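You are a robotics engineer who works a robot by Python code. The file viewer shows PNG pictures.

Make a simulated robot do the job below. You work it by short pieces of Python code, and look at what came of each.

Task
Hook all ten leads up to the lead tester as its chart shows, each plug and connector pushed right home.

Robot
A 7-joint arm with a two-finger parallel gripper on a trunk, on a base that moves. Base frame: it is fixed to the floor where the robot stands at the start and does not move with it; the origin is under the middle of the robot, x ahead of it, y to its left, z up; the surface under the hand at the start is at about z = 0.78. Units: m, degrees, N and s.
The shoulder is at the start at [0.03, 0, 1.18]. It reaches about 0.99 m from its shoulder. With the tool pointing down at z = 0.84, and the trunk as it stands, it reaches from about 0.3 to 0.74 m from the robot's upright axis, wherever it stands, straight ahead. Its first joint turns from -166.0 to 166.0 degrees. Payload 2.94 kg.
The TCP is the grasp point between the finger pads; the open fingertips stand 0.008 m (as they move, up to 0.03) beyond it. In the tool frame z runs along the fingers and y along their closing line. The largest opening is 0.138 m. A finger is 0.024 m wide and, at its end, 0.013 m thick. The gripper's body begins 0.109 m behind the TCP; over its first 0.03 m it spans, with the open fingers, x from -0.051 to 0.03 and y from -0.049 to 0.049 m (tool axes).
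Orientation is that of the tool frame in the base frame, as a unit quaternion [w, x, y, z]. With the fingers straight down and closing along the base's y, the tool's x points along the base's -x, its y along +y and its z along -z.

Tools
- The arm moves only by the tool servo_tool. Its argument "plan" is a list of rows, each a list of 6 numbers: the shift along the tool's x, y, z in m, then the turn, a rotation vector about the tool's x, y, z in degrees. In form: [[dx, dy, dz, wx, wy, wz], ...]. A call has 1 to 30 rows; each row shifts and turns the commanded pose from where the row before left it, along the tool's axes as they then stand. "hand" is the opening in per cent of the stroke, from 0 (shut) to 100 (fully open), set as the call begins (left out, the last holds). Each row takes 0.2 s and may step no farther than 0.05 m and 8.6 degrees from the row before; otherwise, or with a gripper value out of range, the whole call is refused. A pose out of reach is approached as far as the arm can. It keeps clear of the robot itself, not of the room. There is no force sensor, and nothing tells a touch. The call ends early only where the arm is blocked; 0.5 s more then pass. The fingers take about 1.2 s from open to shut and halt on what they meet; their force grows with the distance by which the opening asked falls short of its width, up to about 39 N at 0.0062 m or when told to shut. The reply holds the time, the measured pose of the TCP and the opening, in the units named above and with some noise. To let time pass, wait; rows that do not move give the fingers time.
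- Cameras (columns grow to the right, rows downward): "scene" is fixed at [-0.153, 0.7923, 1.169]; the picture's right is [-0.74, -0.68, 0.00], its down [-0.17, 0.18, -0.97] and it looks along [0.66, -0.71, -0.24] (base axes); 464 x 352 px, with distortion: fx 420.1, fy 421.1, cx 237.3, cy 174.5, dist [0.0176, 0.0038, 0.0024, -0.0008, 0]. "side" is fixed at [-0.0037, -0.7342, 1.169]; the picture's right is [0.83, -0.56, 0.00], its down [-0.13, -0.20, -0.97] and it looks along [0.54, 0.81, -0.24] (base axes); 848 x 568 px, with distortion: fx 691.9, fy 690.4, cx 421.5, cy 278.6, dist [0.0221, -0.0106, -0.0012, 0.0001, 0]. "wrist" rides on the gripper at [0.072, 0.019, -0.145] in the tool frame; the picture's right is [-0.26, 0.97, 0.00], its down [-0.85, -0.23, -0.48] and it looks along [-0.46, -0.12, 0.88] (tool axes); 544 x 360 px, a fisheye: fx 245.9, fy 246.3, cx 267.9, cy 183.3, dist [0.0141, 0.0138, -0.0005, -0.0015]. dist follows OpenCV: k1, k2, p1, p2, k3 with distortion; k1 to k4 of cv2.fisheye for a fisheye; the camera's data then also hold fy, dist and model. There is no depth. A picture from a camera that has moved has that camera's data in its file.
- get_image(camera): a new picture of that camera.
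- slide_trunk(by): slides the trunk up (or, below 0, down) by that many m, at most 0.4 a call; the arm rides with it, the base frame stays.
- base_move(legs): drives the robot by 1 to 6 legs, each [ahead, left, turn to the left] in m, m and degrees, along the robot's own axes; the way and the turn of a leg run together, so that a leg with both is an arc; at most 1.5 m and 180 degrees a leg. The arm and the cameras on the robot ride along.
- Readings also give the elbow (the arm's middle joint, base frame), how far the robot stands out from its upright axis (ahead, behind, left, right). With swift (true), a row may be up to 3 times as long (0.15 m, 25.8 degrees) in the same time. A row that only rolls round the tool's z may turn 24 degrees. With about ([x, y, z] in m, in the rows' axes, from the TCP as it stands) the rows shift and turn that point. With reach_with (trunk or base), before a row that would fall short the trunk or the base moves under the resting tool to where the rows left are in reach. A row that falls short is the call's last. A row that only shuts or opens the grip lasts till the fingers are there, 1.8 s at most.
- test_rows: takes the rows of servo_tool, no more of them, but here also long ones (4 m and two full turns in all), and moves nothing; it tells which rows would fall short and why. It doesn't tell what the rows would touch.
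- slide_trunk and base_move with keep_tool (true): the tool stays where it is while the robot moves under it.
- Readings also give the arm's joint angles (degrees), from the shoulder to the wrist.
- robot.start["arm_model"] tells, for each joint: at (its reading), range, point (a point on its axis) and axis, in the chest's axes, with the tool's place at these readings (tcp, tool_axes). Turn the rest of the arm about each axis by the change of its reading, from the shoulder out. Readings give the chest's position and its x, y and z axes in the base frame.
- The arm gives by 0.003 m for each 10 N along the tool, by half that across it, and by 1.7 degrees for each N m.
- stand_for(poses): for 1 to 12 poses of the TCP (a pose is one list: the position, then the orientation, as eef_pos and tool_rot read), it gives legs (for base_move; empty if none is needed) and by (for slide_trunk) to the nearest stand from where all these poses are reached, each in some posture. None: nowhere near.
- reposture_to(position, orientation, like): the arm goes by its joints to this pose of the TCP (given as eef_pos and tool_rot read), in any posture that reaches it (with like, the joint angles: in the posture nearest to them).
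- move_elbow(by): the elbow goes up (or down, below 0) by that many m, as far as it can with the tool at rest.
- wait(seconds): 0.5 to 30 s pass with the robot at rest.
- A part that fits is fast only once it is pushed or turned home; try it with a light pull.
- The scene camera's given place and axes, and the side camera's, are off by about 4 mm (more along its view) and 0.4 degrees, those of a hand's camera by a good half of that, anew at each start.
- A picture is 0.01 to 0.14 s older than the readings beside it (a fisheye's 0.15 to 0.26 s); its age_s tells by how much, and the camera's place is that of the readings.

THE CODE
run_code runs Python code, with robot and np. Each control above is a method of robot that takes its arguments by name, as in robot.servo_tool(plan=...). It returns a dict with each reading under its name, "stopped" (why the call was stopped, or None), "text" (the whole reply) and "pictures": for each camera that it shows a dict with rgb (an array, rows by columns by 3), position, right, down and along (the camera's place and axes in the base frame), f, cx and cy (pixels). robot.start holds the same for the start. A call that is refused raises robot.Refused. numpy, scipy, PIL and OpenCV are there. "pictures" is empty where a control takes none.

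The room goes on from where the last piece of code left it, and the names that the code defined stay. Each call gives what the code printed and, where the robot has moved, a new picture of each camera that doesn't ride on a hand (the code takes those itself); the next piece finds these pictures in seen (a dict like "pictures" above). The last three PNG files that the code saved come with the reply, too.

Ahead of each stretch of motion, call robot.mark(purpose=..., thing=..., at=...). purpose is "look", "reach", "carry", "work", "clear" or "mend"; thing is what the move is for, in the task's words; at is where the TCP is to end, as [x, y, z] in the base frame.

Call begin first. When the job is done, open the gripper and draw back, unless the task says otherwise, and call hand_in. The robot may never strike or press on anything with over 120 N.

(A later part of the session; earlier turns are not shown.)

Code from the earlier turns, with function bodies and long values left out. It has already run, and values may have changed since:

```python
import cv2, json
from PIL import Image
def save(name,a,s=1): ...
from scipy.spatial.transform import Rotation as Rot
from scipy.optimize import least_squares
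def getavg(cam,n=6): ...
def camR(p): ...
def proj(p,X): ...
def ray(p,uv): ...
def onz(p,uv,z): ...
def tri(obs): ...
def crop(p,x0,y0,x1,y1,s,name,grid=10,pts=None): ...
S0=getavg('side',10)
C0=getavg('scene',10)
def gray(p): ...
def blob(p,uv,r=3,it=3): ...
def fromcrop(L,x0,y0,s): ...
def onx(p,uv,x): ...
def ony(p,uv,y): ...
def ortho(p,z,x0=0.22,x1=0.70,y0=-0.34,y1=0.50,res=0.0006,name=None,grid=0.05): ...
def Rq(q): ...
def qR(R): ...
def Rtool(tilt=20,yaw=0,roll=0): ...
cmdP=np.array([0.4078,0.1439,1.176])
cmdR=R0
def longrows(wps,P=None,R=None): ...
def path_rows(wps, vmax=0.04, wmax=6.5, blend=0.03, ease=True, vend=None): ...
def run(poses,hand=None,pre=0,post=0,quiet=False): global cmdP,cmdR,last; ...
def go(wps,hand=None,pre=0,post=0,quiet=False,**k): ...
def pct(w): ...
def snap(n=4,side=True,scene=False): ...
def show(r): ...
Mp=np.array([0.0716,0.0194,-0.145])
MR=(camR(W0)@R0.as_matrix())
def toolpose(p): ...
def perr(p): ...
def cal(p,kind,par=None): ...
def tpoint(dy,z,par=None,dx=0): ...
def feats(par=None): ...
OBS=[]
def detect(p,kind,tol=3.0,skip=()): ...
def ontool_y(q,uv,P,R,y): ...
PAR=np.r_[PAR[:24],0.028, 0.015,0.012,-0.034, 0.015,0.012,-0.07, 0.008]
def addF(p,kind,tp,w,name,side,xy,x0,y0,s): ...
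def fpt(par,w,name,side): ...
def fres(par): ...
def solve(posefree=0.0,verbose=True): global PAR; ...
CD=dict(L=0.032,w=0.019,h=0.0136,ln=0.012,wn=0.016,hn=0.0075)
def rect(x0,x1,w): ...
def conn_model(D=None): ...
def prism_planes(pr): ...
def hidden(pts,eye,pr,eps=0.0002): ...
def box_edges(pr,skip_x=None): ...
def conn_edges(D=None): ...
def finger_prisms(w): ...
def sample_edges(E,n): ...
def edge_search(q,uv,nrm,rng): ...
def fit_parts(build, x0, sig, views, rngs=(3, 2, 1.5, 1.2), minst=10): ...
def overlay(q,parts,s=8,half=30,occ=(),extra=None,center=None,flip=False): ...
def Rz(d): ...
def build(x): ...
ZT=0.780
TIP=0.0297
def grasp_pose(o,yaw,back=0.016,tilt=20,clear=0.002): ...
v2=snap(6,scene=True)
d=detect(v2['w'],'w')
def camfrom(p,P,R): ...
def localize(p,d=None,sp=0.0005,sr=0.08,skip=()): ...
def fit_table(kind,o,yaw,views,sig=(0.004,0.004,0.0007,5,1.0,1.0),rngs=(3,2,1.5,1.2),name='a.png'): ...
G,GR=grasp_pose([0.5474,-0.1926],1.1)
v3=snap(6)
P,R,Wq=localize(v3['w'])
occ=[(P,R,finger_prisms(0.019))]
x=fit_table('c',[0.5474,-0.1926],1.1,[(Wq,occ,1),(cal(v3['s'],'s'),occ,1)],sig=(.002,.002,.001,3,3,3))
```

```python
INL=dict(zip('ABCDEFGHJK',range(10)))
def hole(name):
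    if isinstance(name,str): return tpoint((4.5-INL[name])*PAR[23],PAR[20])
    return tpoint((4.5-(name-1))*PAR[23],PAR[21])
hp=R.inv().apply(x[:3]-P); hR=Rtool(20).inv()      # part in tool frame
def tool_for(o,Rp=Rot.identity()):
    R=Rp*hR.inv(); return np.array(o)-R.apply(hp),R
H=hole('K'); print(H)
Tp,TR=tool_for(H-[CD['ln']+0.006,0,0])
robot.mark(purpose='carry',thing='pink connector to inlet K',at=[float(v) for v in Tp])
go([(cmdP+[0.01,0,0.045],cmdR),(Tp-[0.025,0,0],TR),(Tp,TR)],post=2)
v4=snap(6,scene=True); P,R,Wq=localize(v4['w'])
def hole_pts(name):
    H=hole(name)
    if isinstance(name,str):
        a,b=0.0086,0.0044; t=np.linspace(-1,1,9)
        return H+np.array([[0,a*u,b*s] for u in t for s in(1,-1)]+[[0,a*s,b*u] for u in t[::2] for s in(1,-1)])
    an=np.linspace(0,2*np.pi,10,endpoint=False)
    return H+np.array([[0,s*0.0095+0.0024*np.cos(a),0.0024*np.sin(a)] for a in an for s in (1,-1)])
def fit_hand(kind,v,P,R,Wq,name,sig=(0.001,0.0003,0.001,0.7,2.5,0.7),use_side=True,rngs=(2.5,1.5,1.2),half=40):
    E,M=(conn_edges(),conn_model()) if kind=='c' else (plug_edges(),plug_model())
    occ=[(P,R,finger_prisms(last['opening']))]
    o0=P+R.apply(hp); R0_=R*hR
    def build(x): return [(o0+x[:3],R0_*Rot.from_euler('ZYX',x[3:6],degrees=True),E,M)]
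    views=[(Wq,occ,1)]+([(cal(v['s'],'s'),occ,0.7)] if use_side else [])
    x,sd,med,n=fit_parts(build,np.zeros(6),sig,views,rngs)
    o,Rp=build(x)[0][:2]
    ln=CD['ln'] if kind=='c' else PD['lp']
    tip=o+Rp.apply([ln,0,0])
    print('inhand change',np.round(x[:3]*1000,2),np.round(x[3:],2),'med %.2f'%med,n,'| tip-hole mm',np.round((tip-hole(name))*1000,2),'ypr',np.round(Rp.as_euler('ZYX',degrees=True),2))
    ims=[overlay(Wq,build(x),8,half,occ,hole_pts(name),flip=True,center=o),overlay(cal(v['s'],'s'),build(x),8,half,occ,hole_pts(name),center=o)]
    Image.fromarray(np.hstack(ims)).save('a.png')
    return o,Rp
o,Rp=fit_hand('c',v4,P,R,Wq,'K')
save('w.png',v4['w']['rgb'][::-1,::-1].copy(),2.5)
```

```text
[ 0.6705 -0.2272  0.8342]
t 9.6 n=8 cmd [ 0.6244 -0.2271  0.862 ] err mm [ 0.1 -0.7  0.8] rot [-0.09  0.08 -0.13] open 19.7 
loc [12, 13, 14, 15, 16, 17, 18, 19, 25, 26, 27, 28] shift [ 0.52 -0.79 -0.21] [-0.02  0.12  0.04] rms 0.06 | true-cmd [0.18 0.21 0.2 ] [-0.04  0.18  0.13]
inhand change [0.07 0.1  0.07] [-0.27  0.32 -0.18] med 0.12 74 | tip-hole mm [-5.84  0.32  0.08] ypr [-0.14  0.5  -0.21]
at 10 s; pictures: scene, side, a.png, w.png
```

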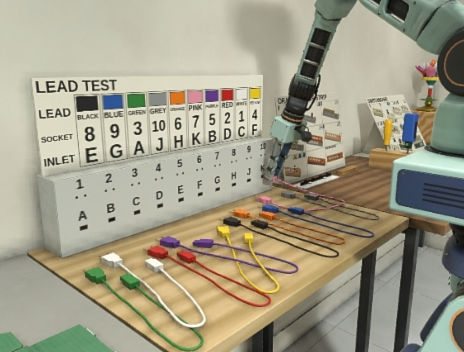

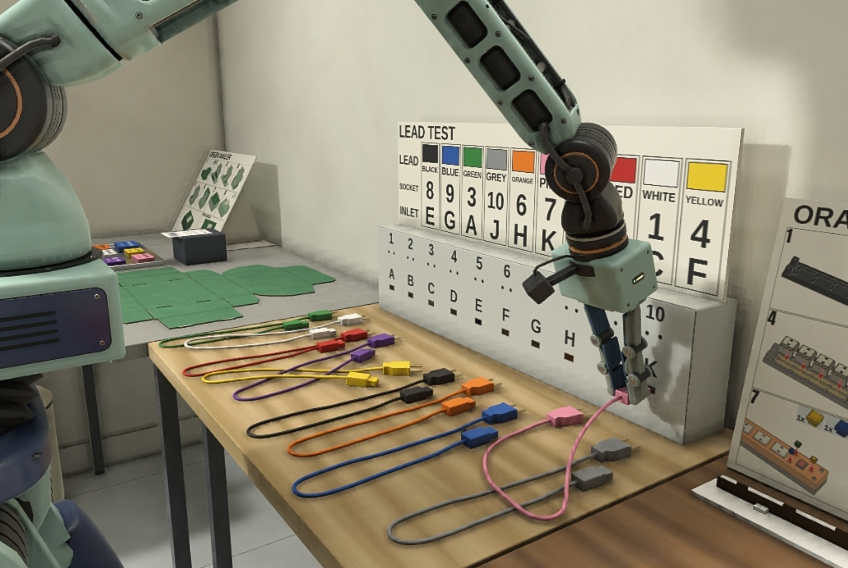

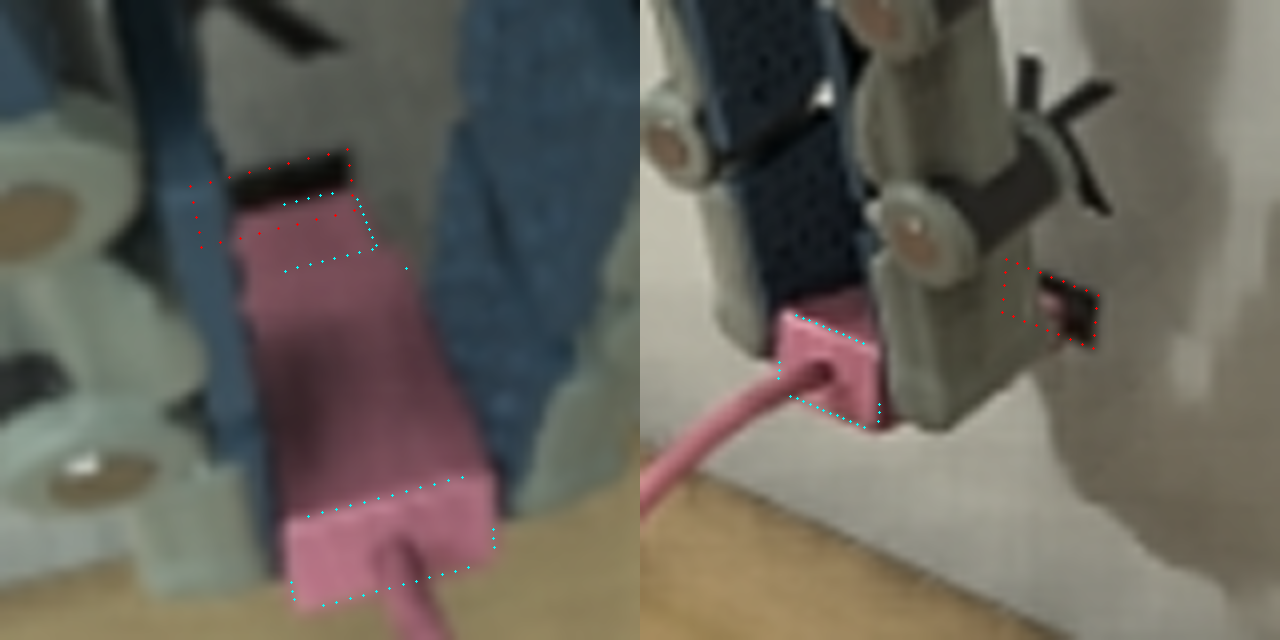

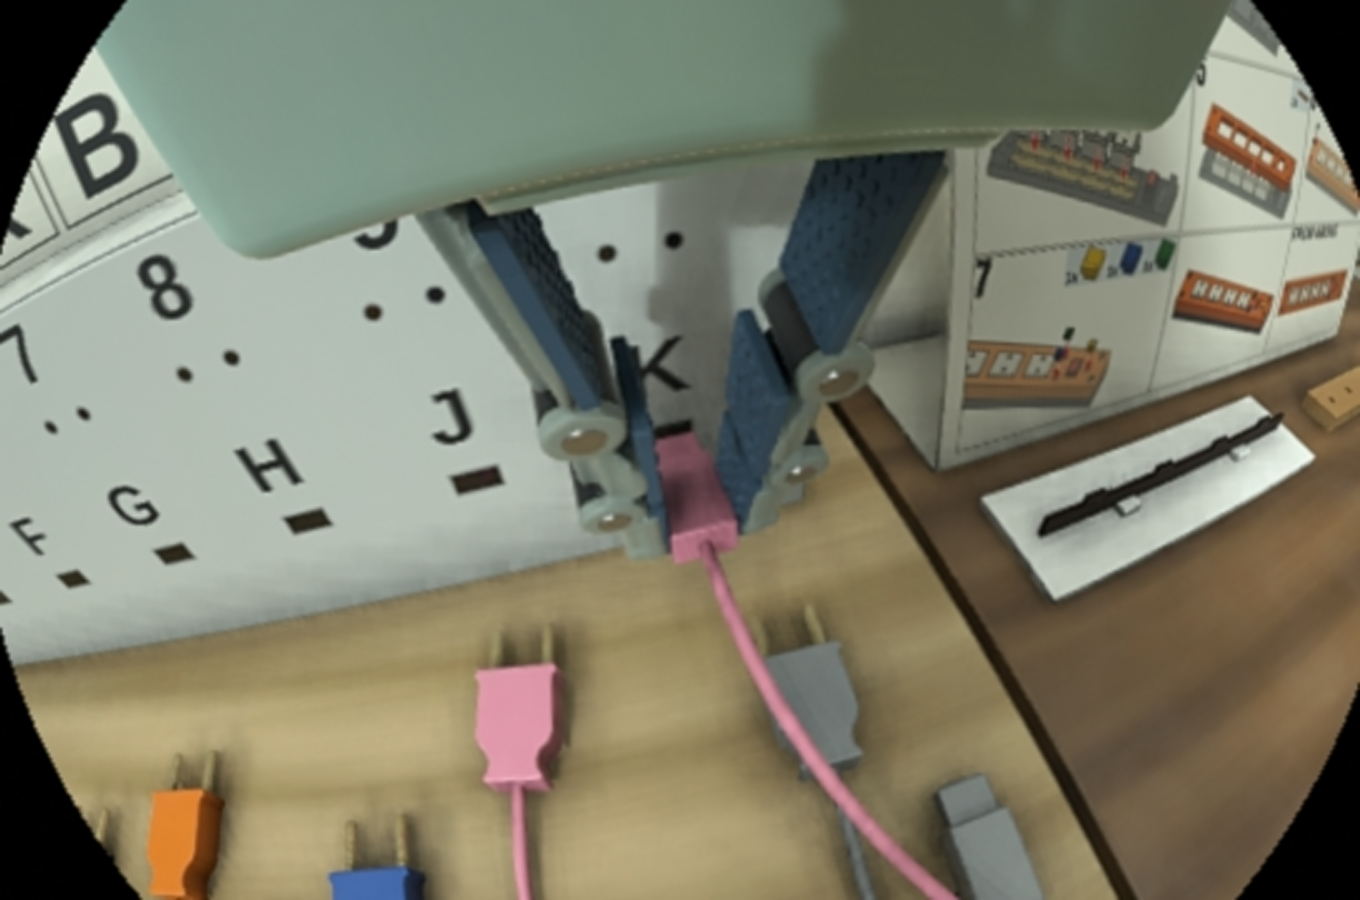

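```python
OBS.append((v4['w'],'w',detect(v4['w'],'w')))
hp=R.inv().apply(o-P); hR=R.inv()*Rp
robot.mark(purpose='work',thing='push pink connector into inlet K',at=[float(v) for v in cmdP+[0.021,0,0]])
p0=cmdP+np.array([0.002,-0.0003,0.0])
run([(p0+[dx,0,0],cmdR) for dx in (0,0.003,0.006,0.010,0.014,0.017,0.0188)],post=2)
v5=snap(6); P,R,Wq=localize(v5['w'])
o,Rp=fit_hand('c',v5,P,R,Wq,'K')
print('face gap mm',(hole('K')[0]-o[0])*1000)
```

```text
t 11.5 n=9 cmd [ 0.6452 -0.2274  0.862 ] err mm [-5.  -0.2  1.5] rot [0.21 0.77 0.15] open 19.7 
loc [12, 13, 14, 15, 16, 17, 18, 19, 25, 26, 27, 28] shift [-0.53 -0.75 -0.76] [-0.    0.03  0.05] rms 0.06 | true-cmd [-5.97  0.23  0.19] [0.1  0.89 0.06]
inhand change [-0.25  0.08  0.39] [ 0.08 -0.16 -0.13] med 0.12 72 | tip-hole mm [8.21 0.16 0.01] ypr [-0.13  1.04 -0.2 ]
face gap mm 4.283514111480313
at 12 s; pictures: scene, side, a.png
```

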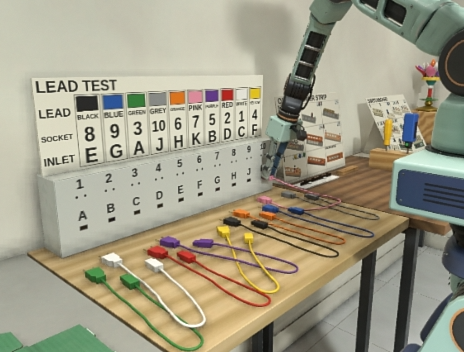

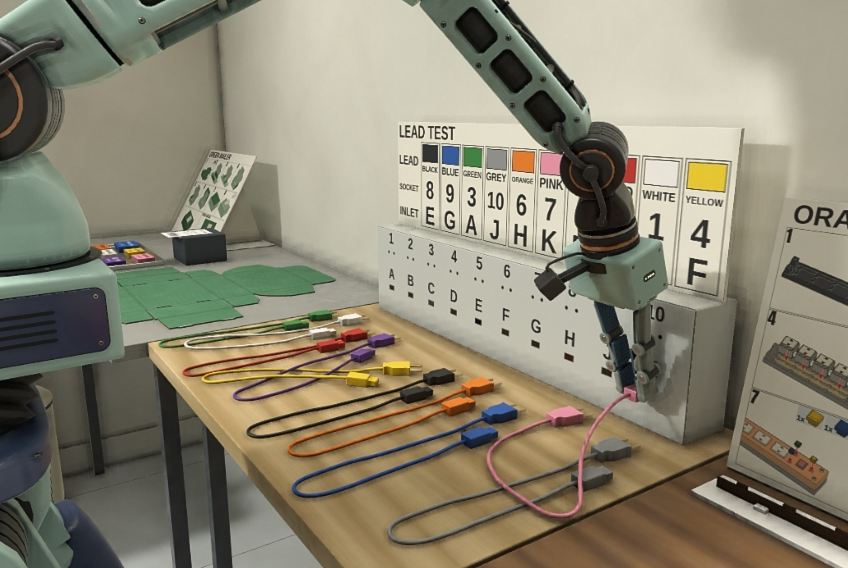

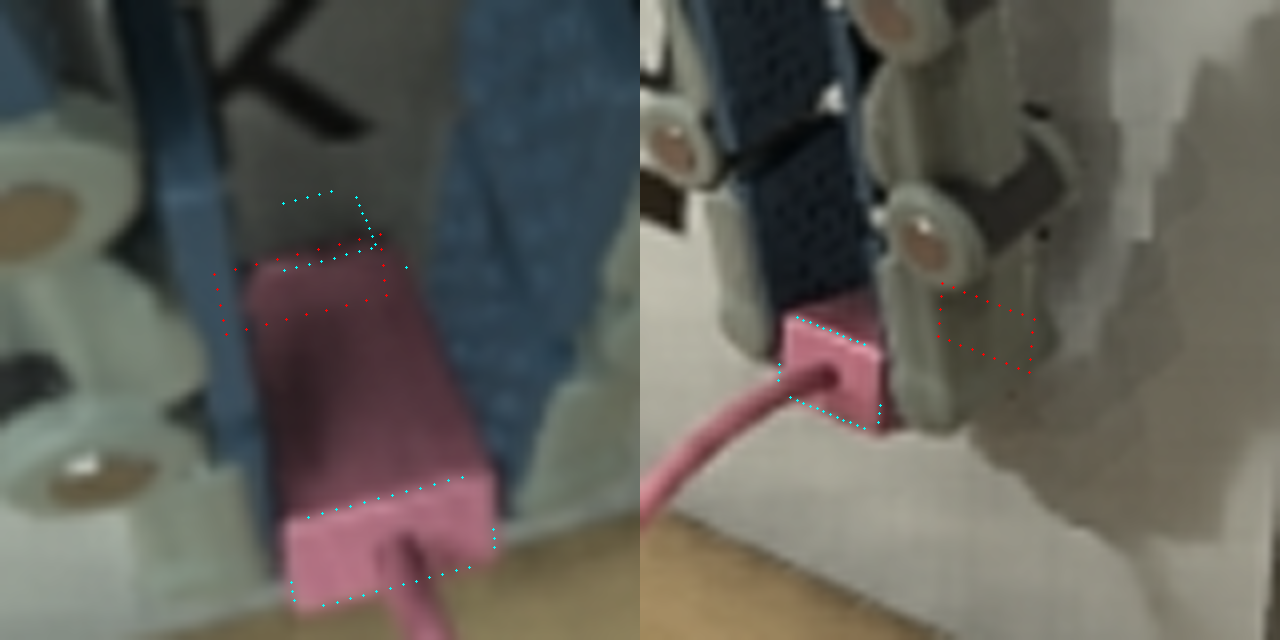

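```python
p0=cmdP.copy()
run([(p0+[dx,0,0],cmdR) for dx in (0.002,0.004,0.005)],post=2)
v6=snap(6); P,R,Wq=localize(v6['w'])
o,Rp=fit_hand('c',v6,P,R,Wq,'K')
print('face gap mm',(hole('K')[0]-o[0])*1000)
```

```text
t 12.6 n=5 cmd [ 0.6502 -0.2274  0.862 ] err mm [-7.2  0.4  0.7] rot [0.19 0.89 0.27] open 19.7 
loc [13, 14, 15, 16, 17, 19, 25, 26, 27, 28] shift [-0.29  0.64  0.12] [0.06 0.04 0.1 ] rms 0.08 | true-cmd [-6.84  0.02  0.23] [0.15 0.93 0.22]
inhand change [-0.15  0.03 -0.39] [ 0.09  0.87 -0.13] med 0.11 67 | tip-hole mm [12.42  0.04 -0.99] ypr [ 0.04  2.12 -0.16]
face gap mm 0.07112059312663899
at 13 s; pictures: scene, side, a.png
```

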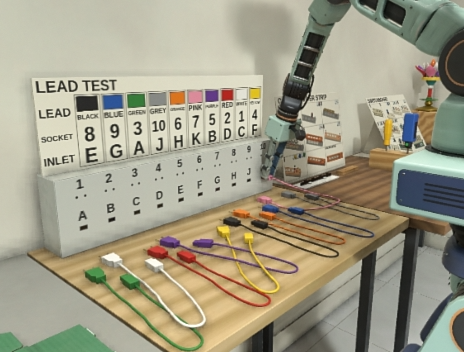

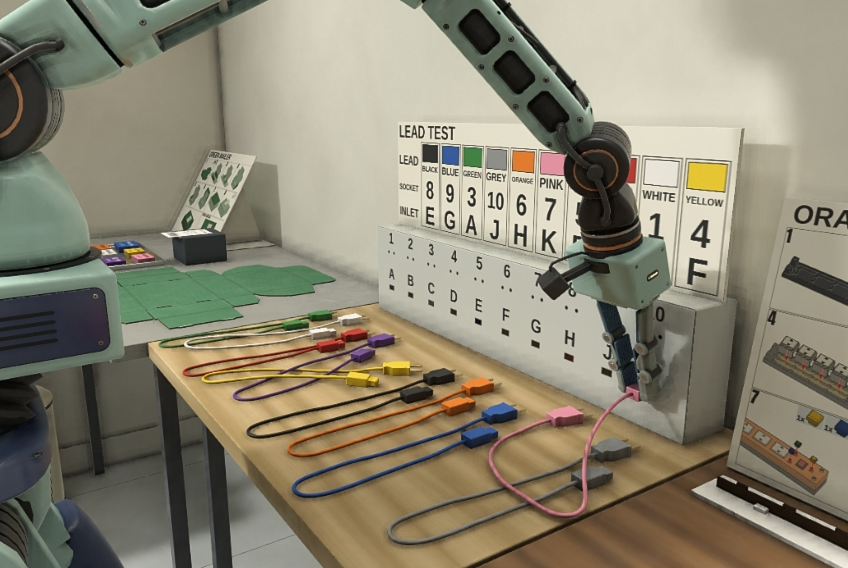

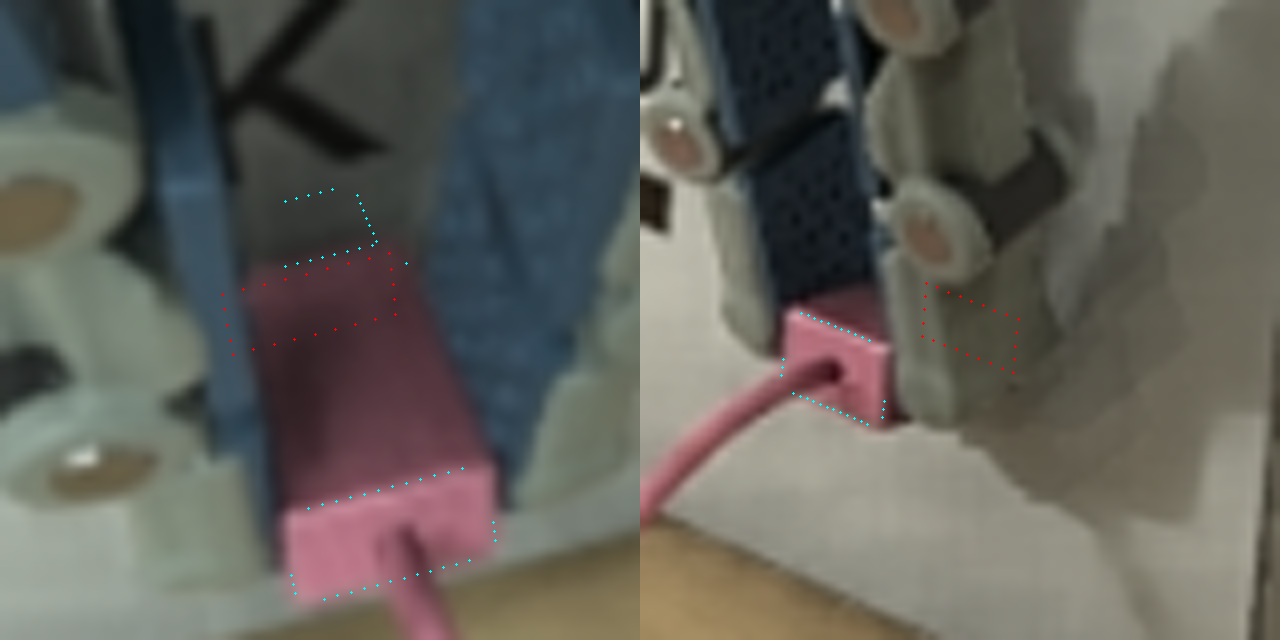

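```python
p0=cmdP.copy()
run([(p0+[0.0025,0,0],cmdR)],post=2)
v7=snap(6); P,R,Wq=localize(v7['w'])
o,Rp=fit_hand('c',v7,P,R,Wq,'K')
print('face gap mm',(hole('K')[0]-o[0])*1000)
neutral=hole('K')[0]-(Rtool(20).apply(hp))[0]; print('neutral',neutral)
robot.mark(purpose='work',thing='light pull on the pink connector',at=[float(neutral-0.002),float(cmdP[1]),float(cmdP[2])])
p0=cmdP.copy()
run([(np.array([xx,p0[1],p0[2]]),cmdR) for xx in (p0[0]-0.005,neutral,neutral-0.0022)],post=2)
v8=snap(6); P,R,Wq=localize(v8['w'])
o,Rp=fit_hand('c',v8,P,R,Wq,'K')
print('face gap mm',(hole('K')[0]-o[0])*1000)
```

```text
t 13.3 n=3 cmd [ 0.6527 -0.2274  0.862 ] err mm [-9.5  0.3  0.8] rot [0.32 1.24 0.17] open 19.7 
loc [12, 13, 14, 15, 16, 17, 19, 25, 26, 27, 28] shift [-0.43  0.11 -0.15] [0.02 0.02 0.11] rms 0.08 | true-cmd [-9.17 -0.03  0.31] [0.24 1.16 0.24]
inhand change [-0.39  0.02 -0.37] [ 0.09  1.2  -0.08] med 0.12 67 | tip-hole mm [12.23  0.05 -1.13] ypr [ 0.07  2.67 -0.02]
face gap mm 0.26023226754356976
neutral 0.6428503690712792
t 14.4 n=5 cmd [ 0.6407 -0.2274  0.862 ] err mm [2.  0.4 0.3] rot [-0.02  0.19  0.11] open 19.7 
loc [12, 13, 14, 15, 16, 17, 19, 25, 26, 27, 28] shift [-0.32 -1.67 -0.37] [0.   0.05 0.09] rms 0.07 | true-cmd [ 2.38  0.09 -0.21] [0.01 0.14 0.19]
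inhand change [-0.12 -0.04 -0.28] [ 0.2   0.65 -0.04] med 0.08 68 | tip-hole mm [12.48 -0.03 -0.72] ypr [ 0.12  1.1  -0.21]
face gap mm 0.015267601095381167
at 14 s; pictures: scene, side, a.png
```

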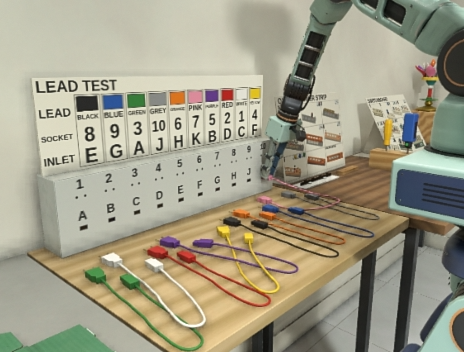

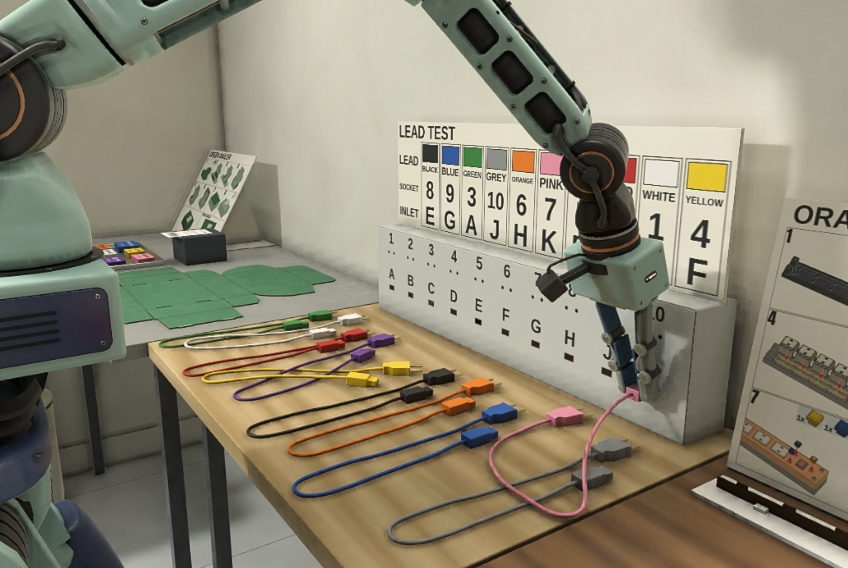

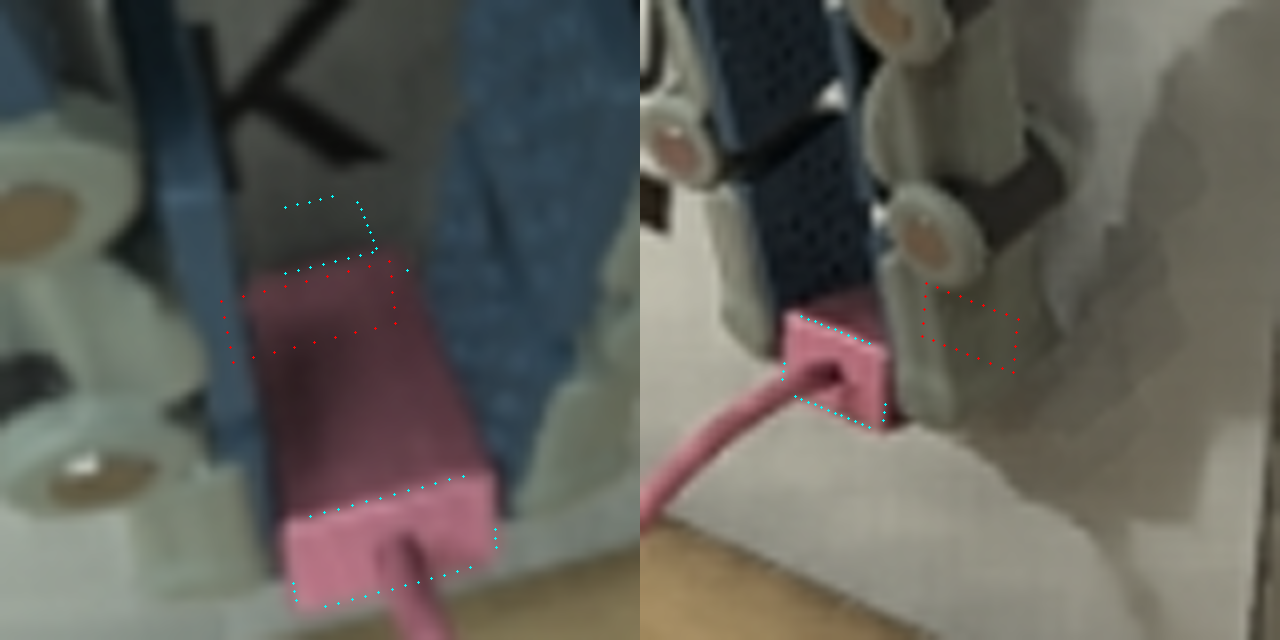

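```python
import time, os
print(os.cpu_count())
c8=getavg('scene',6)
crop(v8['s'],440,370,680,550,6,'a.png',10)
crop(c8,250,165,400,245,10,'b.png',10)
save('w.png',v8['w']['rgb'][::-1,::-1].copy(),2.5)
import importlib
for m in ('numba','mujoco','torch','jax','matplotlib','skimage'):
    print(m,importlib.util.find_spec(m) is not None)
```

```text
2
numba False
mujoco True
torch False
jax False
matplotlib False
skimage False
at 14 s; pictures: a.png, b.png, w.png
```

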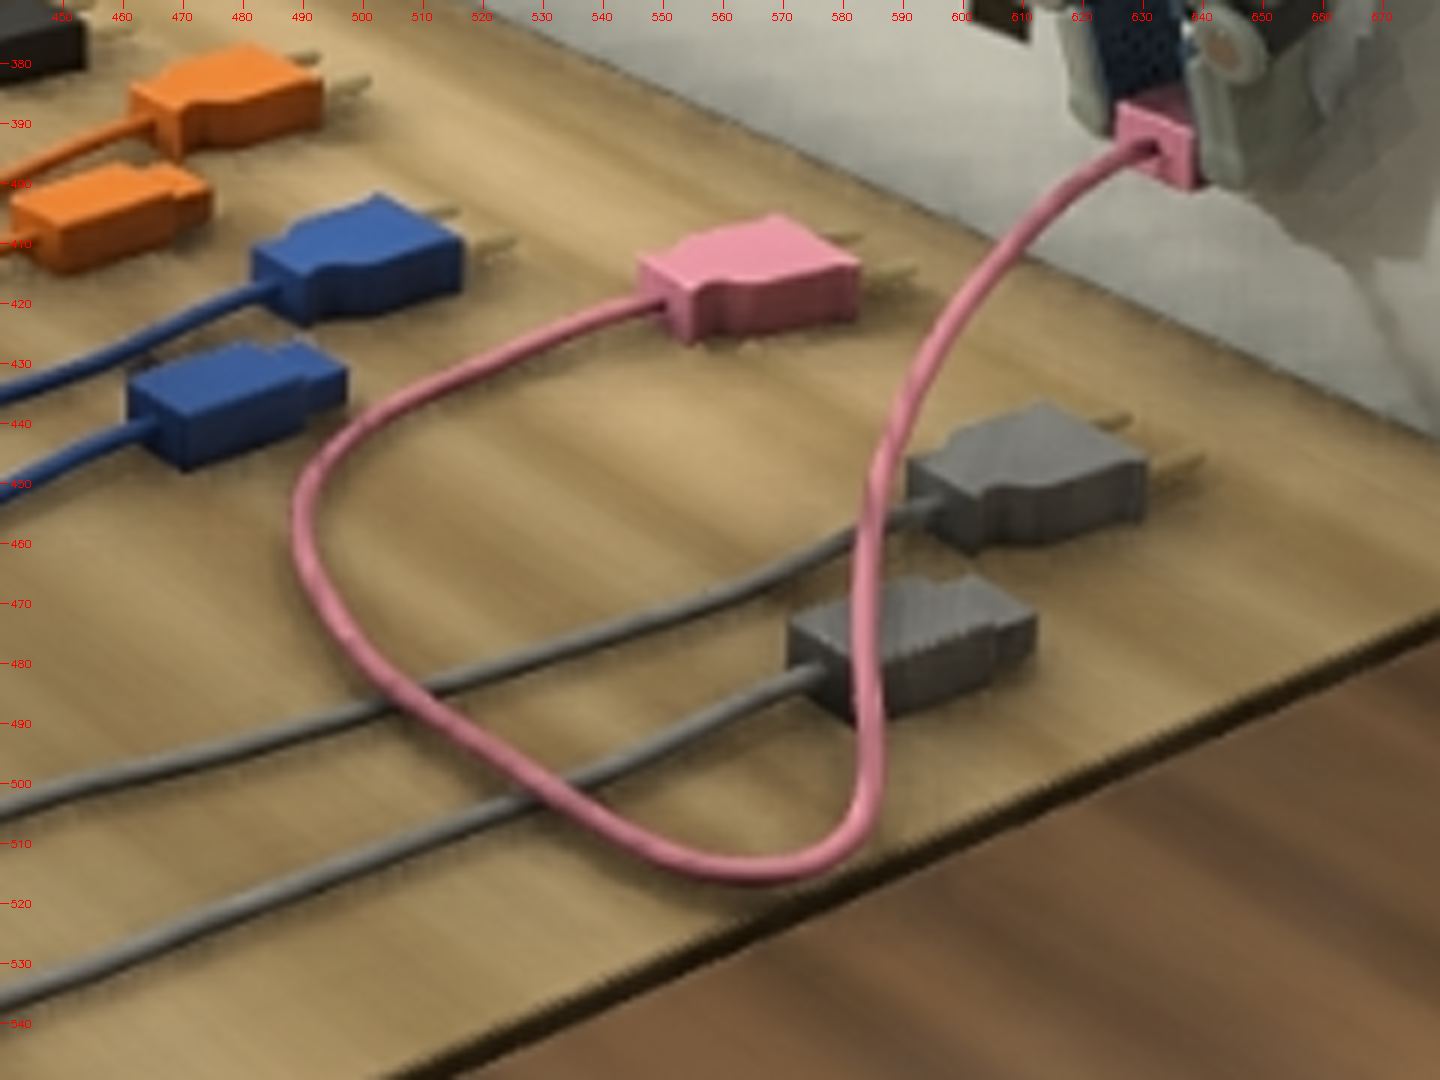

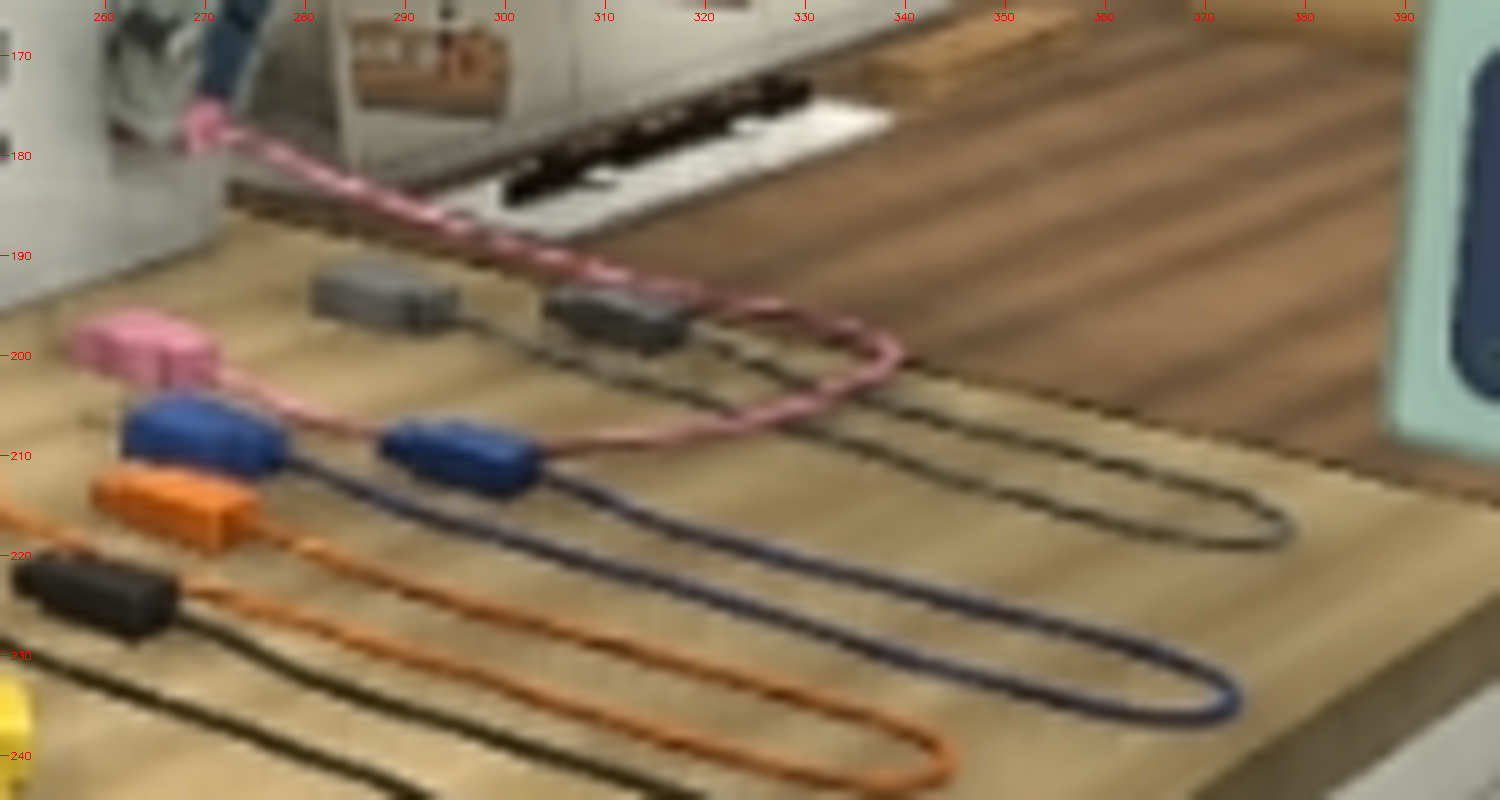

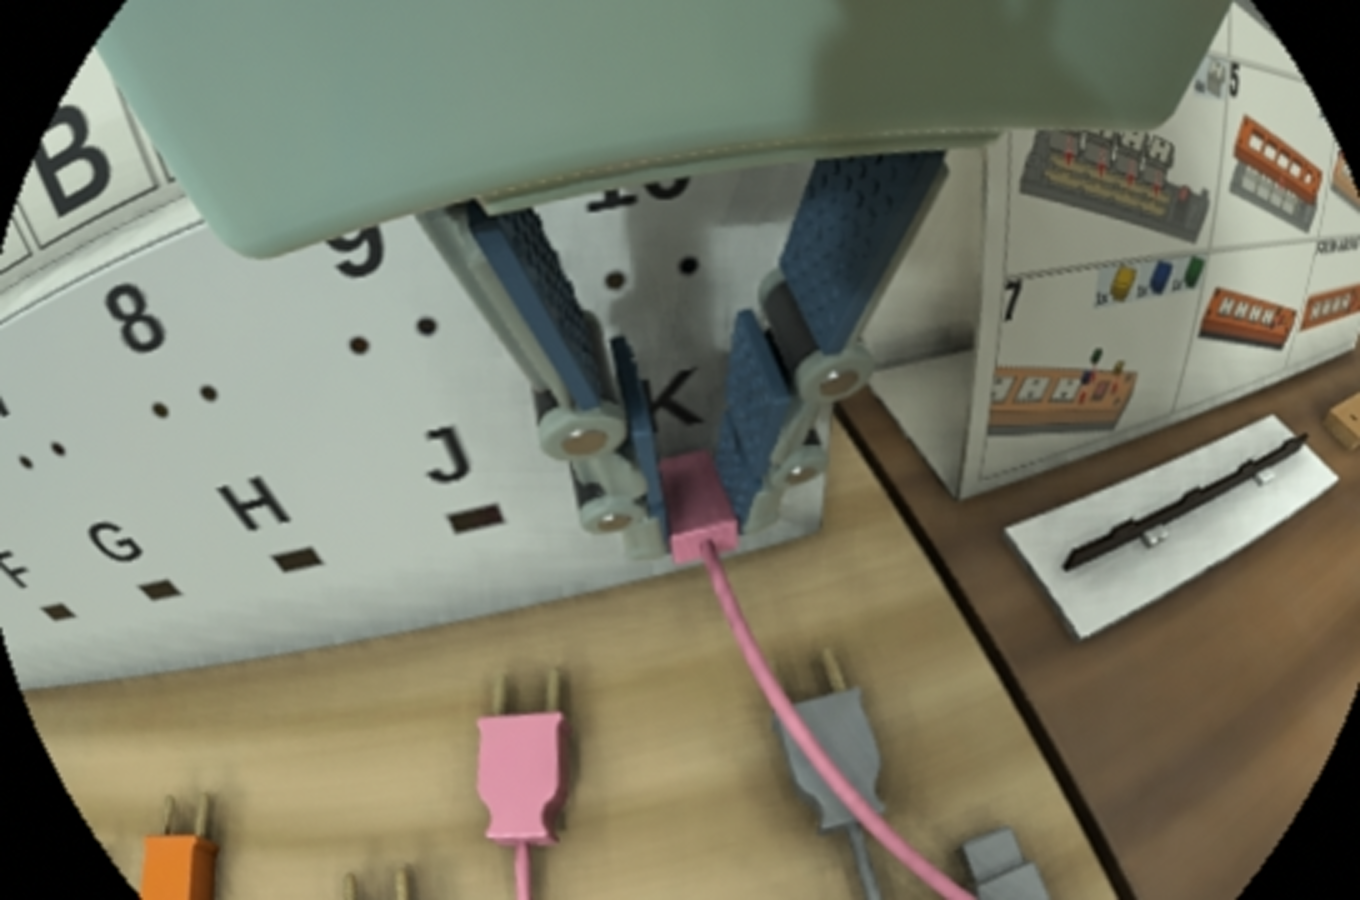

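```python
from scipy.interpolate import splprep,splev
def dense(L,n=300):
    L=np.array(L,float); tck,u=splprep(L.T,s=0,k=min(3,len(L)-1)); return np.array(splev(np.linspace(0,1,n),tck)).T
sp=fromcrop([(1150,145),(1080,182),(1010,252),(940,345),(890,440),(868,540),(866,650),(872,750),(860,825),(820,860),(760,874),(680,858),(600,810),(500,748),(400,690),(335,620),(303,540),(310,480),(360,422),(450,378),(560,335),(660,303)],440,370,6)
cp=fromcrop([(205,125),(270,148),(350,185),(440,215),(520,247),(610,272),(700,297),(780,308),(860,328),(897,352),(860,378),(780,408),(680,432),(570,447),(460,440),(370,430),(290,412),(220,378)],250,165,10)
sd_=dense(sp,60); cd=dense(cp,600)
Sc=cal(S0,'s'); Cc=cal(C0,'c')
from scipy.spatial import cKDTree
tr=cKDTree(cd); zs=np.arange(0.7815,0.84,0.0005)
cost=np.array([[tr.query(proj(Cc,onz(Sc,u,z))[0])[0] for z in zs] for u in sd_])
D=np.zeros_like(cost); bk=np.zeros(cost.shape,int); D[0]=cost[0]+((zs-0.834)*1000)**2
T=((zs[:,None]-zs[None])*1000)**2*0.03
for i in range(1,len(cost)):
    M=D[i-1][None]+T; bk[i]=M.argmin(1); D[i]=M.min(1)+cost[i]**2
k=(D[-1]+((zs-0.7865)*1000)**2).argmin(); ks=[k]
for i in range(len(cost)-1,0,-1): k=bk[i][k]; ks.append(k)
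ks=ks[::-1]; PK=np.array([onz(Sc,u,zs[k])[0] for u,k in zip(sd_,ks)])
print(PK[::3]); print('length',np.linalg.norm(np.diff(PK,axis=0),axis=1).sum())
```

```text
[[ 0.6389 -0.2268  0.8345]
 [ 0.6109 -0.2295  0.8315]
 [ 0.5865 -0.2345  0.824 ]
 [ 0.5602 -0.2442  0.818 ]
 [ 0.5375 -0.2543  0.8105]
 [ 0.5168 -0.2688  0.8035]
 [ 0.4991 -0.2852  0.797 ]
 [ 0.4825 -0.3027  0.792 ]
 [ 0.4634 -0.318   0.788 ]
 [ 0.4452 -0.3166  0.7855]
 [ 0.4359 -0.304   0.7855]
 [ 0.4392 -0.2807  0.782 ]
 [ 0.4366 -0.2625  0.7835]
 [ 0.4304 -0.2467  0.787 ]
 [ 0.4348 -0.222   0.787 ]
 [ 0.4537 -0.1872  0.7835]
 [ 0.4824 -0.1598  0.783 ]
 [ 0.5126 -0.1494  0.7825]
 [ 0.5403 -0.1463  0.782 ]
 [ 0.564  -0.1487  0.7845]]
length 0.5091130223361785
at 14 s; pictures: none, as the robot has not moved
```

```python
LAY={
'green':[(112,243),(108,318),(103,420),(97,520),(82,620),(72,700),(78,748),(105,768),(135,745),(148,670),(153,560),(157,480),(160,423),(163,360)],
'white':[(203,165),(203,240),(203,330),(195,440),(172,520),(143,590),(128,670),(137,705),(162,715),(192,700),(228,620),(255,530),(270,440),(275,388),(280,330)],
'red':[(347,250),(350,323),(353,420),(350,520),(335,610),(326,700),(335,755),(362,771),(388,755),(394,690),(390,560),(392,420),(394,362)],
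'purple':[(428,208),(438,283),(458,390),(488,510),(520,620),(548,695),(578,717),(606,700),(611,640),(595,540),(565,450),(527,378),(505,325)],
'yellow':[(667,292),(627,352),(575,430),(505,522),(440,605),(406,690),(408,735),(435,746),(465,728),(495,665),(545,580),(595,512),(642,460),(682,420)],
'black':[(753,230),(751,303),(748,420),(746,550),(738,640),(740,720),(752,747),(773,754),(798,742),(808,690),(807,550),(809,405),(810,348)],
'orange':[(855,190),(855,265),(854,400),(855,560),(856,660),(866,705),(890,716),(916,703),(926,660),(921,520),(917,365),(917,308)],
'blue':[(999,246),(998,318),(996,450),(995,600),(992,690),(1003,750),(1030,765),(1058,748),(1066,690),(1060,550),(1058,418),(1059,360)],
'pink':[(1087,140),(1087,212),(1087,350),(1085,500),(1084,590),(1094,650),(1122,666),(1150,650),(1160,595),(1153,450),(1153,312),(1153,258)],
'grey':[(1238,165),(1234,238),(1225,400),(1210,520),(1198,610),(1205,678),(1230,695),(1260,680),(1274,620),(1278,480),(1288,346),(1293,292)]}
CH=dict(black=(8,'E'),blue=(9,'G'),green=(3,'A'),grey=(10,'J'),orange=(6,'H'),pink=(7,'K'),purple=(5,'B'),red=(2,'D'),white=(1,'C'),yellow=(4,'F'))
COL=dict(black=(20,20,20),blue=(30,70,220),green=(20,150,40),grey=(130,130,130),orange=(255,130,0),pink=(255,130,190),purple=(130,40,190),red=(220,20,20),white=(255,255,255),yellow=(240,220,0))
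NS=24
class Rod:
    def __init__(s,name,Lg=0.08,mu=0.6,tw=0.7):
        L=np.array([[0.703-r*0.0006,0.498-c*0.0006] for c,r in LAY[name]])
        d=dense(L[1:-1],400); a=np.r_[0,np.cumsum(np.linalg.norm(np.diff(d,axis=0),axis=1))]
        s.L=a[-1]; t=np.linspace(0,s.L,NS+1); X=np.stack([np.interp(t,a,d[:,0]),np.interp(t,a,d[:,1])],1)
        v=np.diff(X,axis=0); s.l=np.linalg.norm(v,axis=1); ang=np.unwrap(np.arctan2(v[:,1],v[:,0]))
        yp=np.arctan2(*(L[0]-L[1])[::-1]); yc=np.arctan2(*(L[-1]-L[-2])[::-1])
        s.rest=Rot.from_euler('z',np.diff(np.r_[yp+np.pi,ang,yc])[:,None]).as_matrix()
        s.q=np.tile(np.eye(3),(NS+1,1,1))
        s.plug=(np.r_[L[1],0.7865],yp); s.conn=(np.r_[L[-2],0.7865],yc)   # rear points, yaw
        s.k=Lg**3/s.l.mean()*np.array([tw,1,1]); s.mu=mu; s.N=np.full(NS+1,s.l.mean()); s.X=s.fk()[0]; s.name=name
    def fk(s):
        R=Rot.from_euler('z',s.plug[1]+np.pi).as_matrix(); X=[s.plug[0]]; Rs=[]
        for i in range(NS+1):
            R=R@s.rest[i]@s.q[i]; Rs.append(R)
            if i<NS: X.append(X[-1]+R[:,0]*s.l[i])
        return np.array(X),np.array(Rs)
    def relax(s,it=8):
        Xp=s.X.copy(); w=s.l.mean(); kc=w/0.0003; K=np.tile(s.k,NS+1); tri_=np.tril(np.ones((NS+1,NS+1)),-1)
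        for n in range(it):
            X,Rs=s.fk(); th=Rot.from_matrix(s.q).as_rotvec().ravel()
            J=np.cross(Rs.transpose(0,2,1)[None],(X[:,None]-X[None])[:,:,None,:])*tri_[:,:,None,None]
            J=J.transpose(0,3,1,2).reshape(NS+1,3,-1)
            pen=np.maximum(0.7825-X[:,2],0); s.N=0.6*s.N+0.4*np.minimum(kc*pen,8*w)
            dx=(X-Xp)[:,:2]; kf=s.mu*s.N/np.maximum(np.linalg.norm(dx,axis=1),0.0006)
            f=np.zeros((NS+1,3)); h=np.full((NS+1,3),w*3); f[:,2]=w-kc*pen; h[:,2]+=kc*(X[:,2]<0.7828)+w*40*(X[:,2]<0.79); f[:,:2]+=kf[:,None]*dx; h[:,:2]+=kf[:,None]
            f[-1]+=3000*(X[-1]-s.conn[0]); h[-1]+=3000
            Jf=J.reshape(-1,3*(NS+1)); Jr=Rs.transpose(1,0,2).reshape(3,-1)
            er=Rot.from_matrix(Rs[-1]@Rot.from_euler('z',-s.conn[1]).as_matrix()).as_rotvec()
            g=Jf.T@f.ravel()+K*th+1.0*Jr.T@er; Hs=Jf.T@(h.ravel()[:,None]*Jf)+np.diag(K*1.3)+1.0*Jr.T@Jr
            st=-np.linalg.solve(Hs,g); st*=min(1,0.12/np.abs(st).max())
            s.q=s.q@Rot.from_rotvec(st.reshape(-1,3)).as_matrix()
        s.X=s.fk()[0]
    def move(s,end,via=None):
        p,y=getattr(s,end); tg=hole(CH[s.name][0])-[0.0405,0,0] if end=='plug' else hole(CH[s.name][1])-[0.031,0,0]
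        W=np.array([p,p+[0.01,0,0.045]]+(via or [])+[tg-[0.04,0,0],tg]); a=np.r_[0,np.cumsum(np.linalg.norm(np.diff(W,axis=0),axis=1))]
        for t in np.linspace(0,a[-1],int(a[-1]/0.008)):
            setattr(s,end,(np.array([np.interp(t,a,W[:,k]) for k in range(3)]),y*max(0,1-1.3*t/a[-1]))); s.relax(6)
        s.relax(15)
import copy
t0=time.time(); trp=cKDTree(dense(PK[::3],500))
for Lg in (0.06,0.08,0.10,0.13):
    for mu in (0.3,0.7):
        r=Rod('pink',Lg,mu); r.relax(20); r.move('conn')
        print(Lg,mu,'L %.3f'%r.L,'rms mm %.1f'%(1000*np.sqrt((trp.query(r.X)[0]**2).mean())),r.X[[6,10,13,16,20]].round(3).tolist())
print(time.time()-t0)
```

```text
0.06 0.3 L 0.508 rms mm 24.8 [[0.452, -0.137, 0.782], [0.412, -0.205, 0.782], [0.427, -0.265, 0.782], [0.484, -0.252, 0.782], [0.563, -0.23, 0.799]]
0.06 0.7 L 0.508 rms mm 30.6 [[0.451, -0.135, 0.782], [0.4, -0.192, 0.782], [0.422, -0.248, 0.782], [0.481, -0.236, 0.782], [0.562, -0.225, 0.8]]
0.08 0.3 L 0.508 rms mm 14.8 [[0.452, -0.155, 0.782], [0.421, -0.23, 0.782], [0.433, -0.29, 0.782], [0.487, -0.273, 0.785], [0.561, -0.238, 0.806]]
0.08 0.7 L 0.508 rms mm 24.3 [[0.452, -0.136, 0.782], [0.411, -0.203, 0.782], [0.424, -0.263, 0.782], [0.481, -0.251, 0.786], [0.559, -0.23, 0.808]]
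0.1 0.3 L 0.508 rms mm 8.2 [[0.458, -0.188, 0.782], [0.435, -0.267, 0.782], [0.45, -0.326, 0.782], [0.499, -0.3, 0.788], [0.562, -0.249, 0.811]]
0.1 0.7 L 0.508 rms mm 14.2 [[0.452, -0.155, 0.782], [0.42, -0.23, 0.782], [0.432, -0.29, 0.782], [0.486, -0.273, 0.789], [0.559, -0.238, 0.812]]
0.13 0.3 L 0.508 rms mm 19.4 [[0.466, -0.207, 0.782], [0.449, -0.289, 0.782], [0.464, -0.347, 0.782], [0.509, -0.317, 0.793], [0.564, -0.257, 0.815]]
0.13 0.7 L 0.508 rms mm 12.3 [[0.461, -0.196, 0.782], [0.441, -0.277, 0.782], [0.455, -0.336, 0.782], [0.503, -0.308, 0.793], [0.562, -0.253, 0.815]]
3.1143381595611572
at 14 s; pictures: none, as the robot has not moved
```

```python
ST={}
for n in LAY:
    r=Rod(n,0.105,0.4); r.relax(20); ST[n]={'0':copy.deepcopy(r)}
    a=copy.deepcopy(r); a.move('conn'); ST[n]['c']=copy.deepcopy(a); a.move('plug'); ST[n]['b']=a
    a=copy.deepcopy(r); a.move('plug'); ST[n]['p']=copy.deepcopy(a); a.move('conn'); ST[n]['B']=a
def draw(state,res=0.0011,rods=None):
    im=np.full((int(0.48/res),int(0.92/res),3),(190,165,115),np.uint8)
    def px(p): return (int((0.54-p[1])/res),int((0.70-p[0])/res))
    cv2.rectangle(im,px((0.7,0.438)),px((0.67,-0.28)),(200,200,200),-1)
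    rods=[ST[n][s] for n,s in state.items()] if rods is None else rods
    for r in rods:
        for (p,y),Ln,w in ((r.plug,0.04,0.026),(r.conn,0.031,0.019)):
            cv2.fillPoly(im,[np.array([px(p+Rz(np.degrees(y)).apply([a,b,0])) for a,b in ((0,-w/2),(Ln,-w/2),(Ln,w/2),(0,w/2))])],COL[r.name])
    for r in rods:
        for a,b in zip(r.X[:-1],r.X[1:]): cv2.line(im,px(a),px(b),COL[r.name],2+int((a[2]-0.782)/0.025),cv2.LINE_AA)
    return im
ims=[draw({n:s for n in LAY}) for s in 'cpbB']
Image.fromarray(np.vstack([np.hstack(ims[:2]),np.hstack(ims[2:])])).save('a.png')
```

```text
at 14 s; pictures: a.png
```

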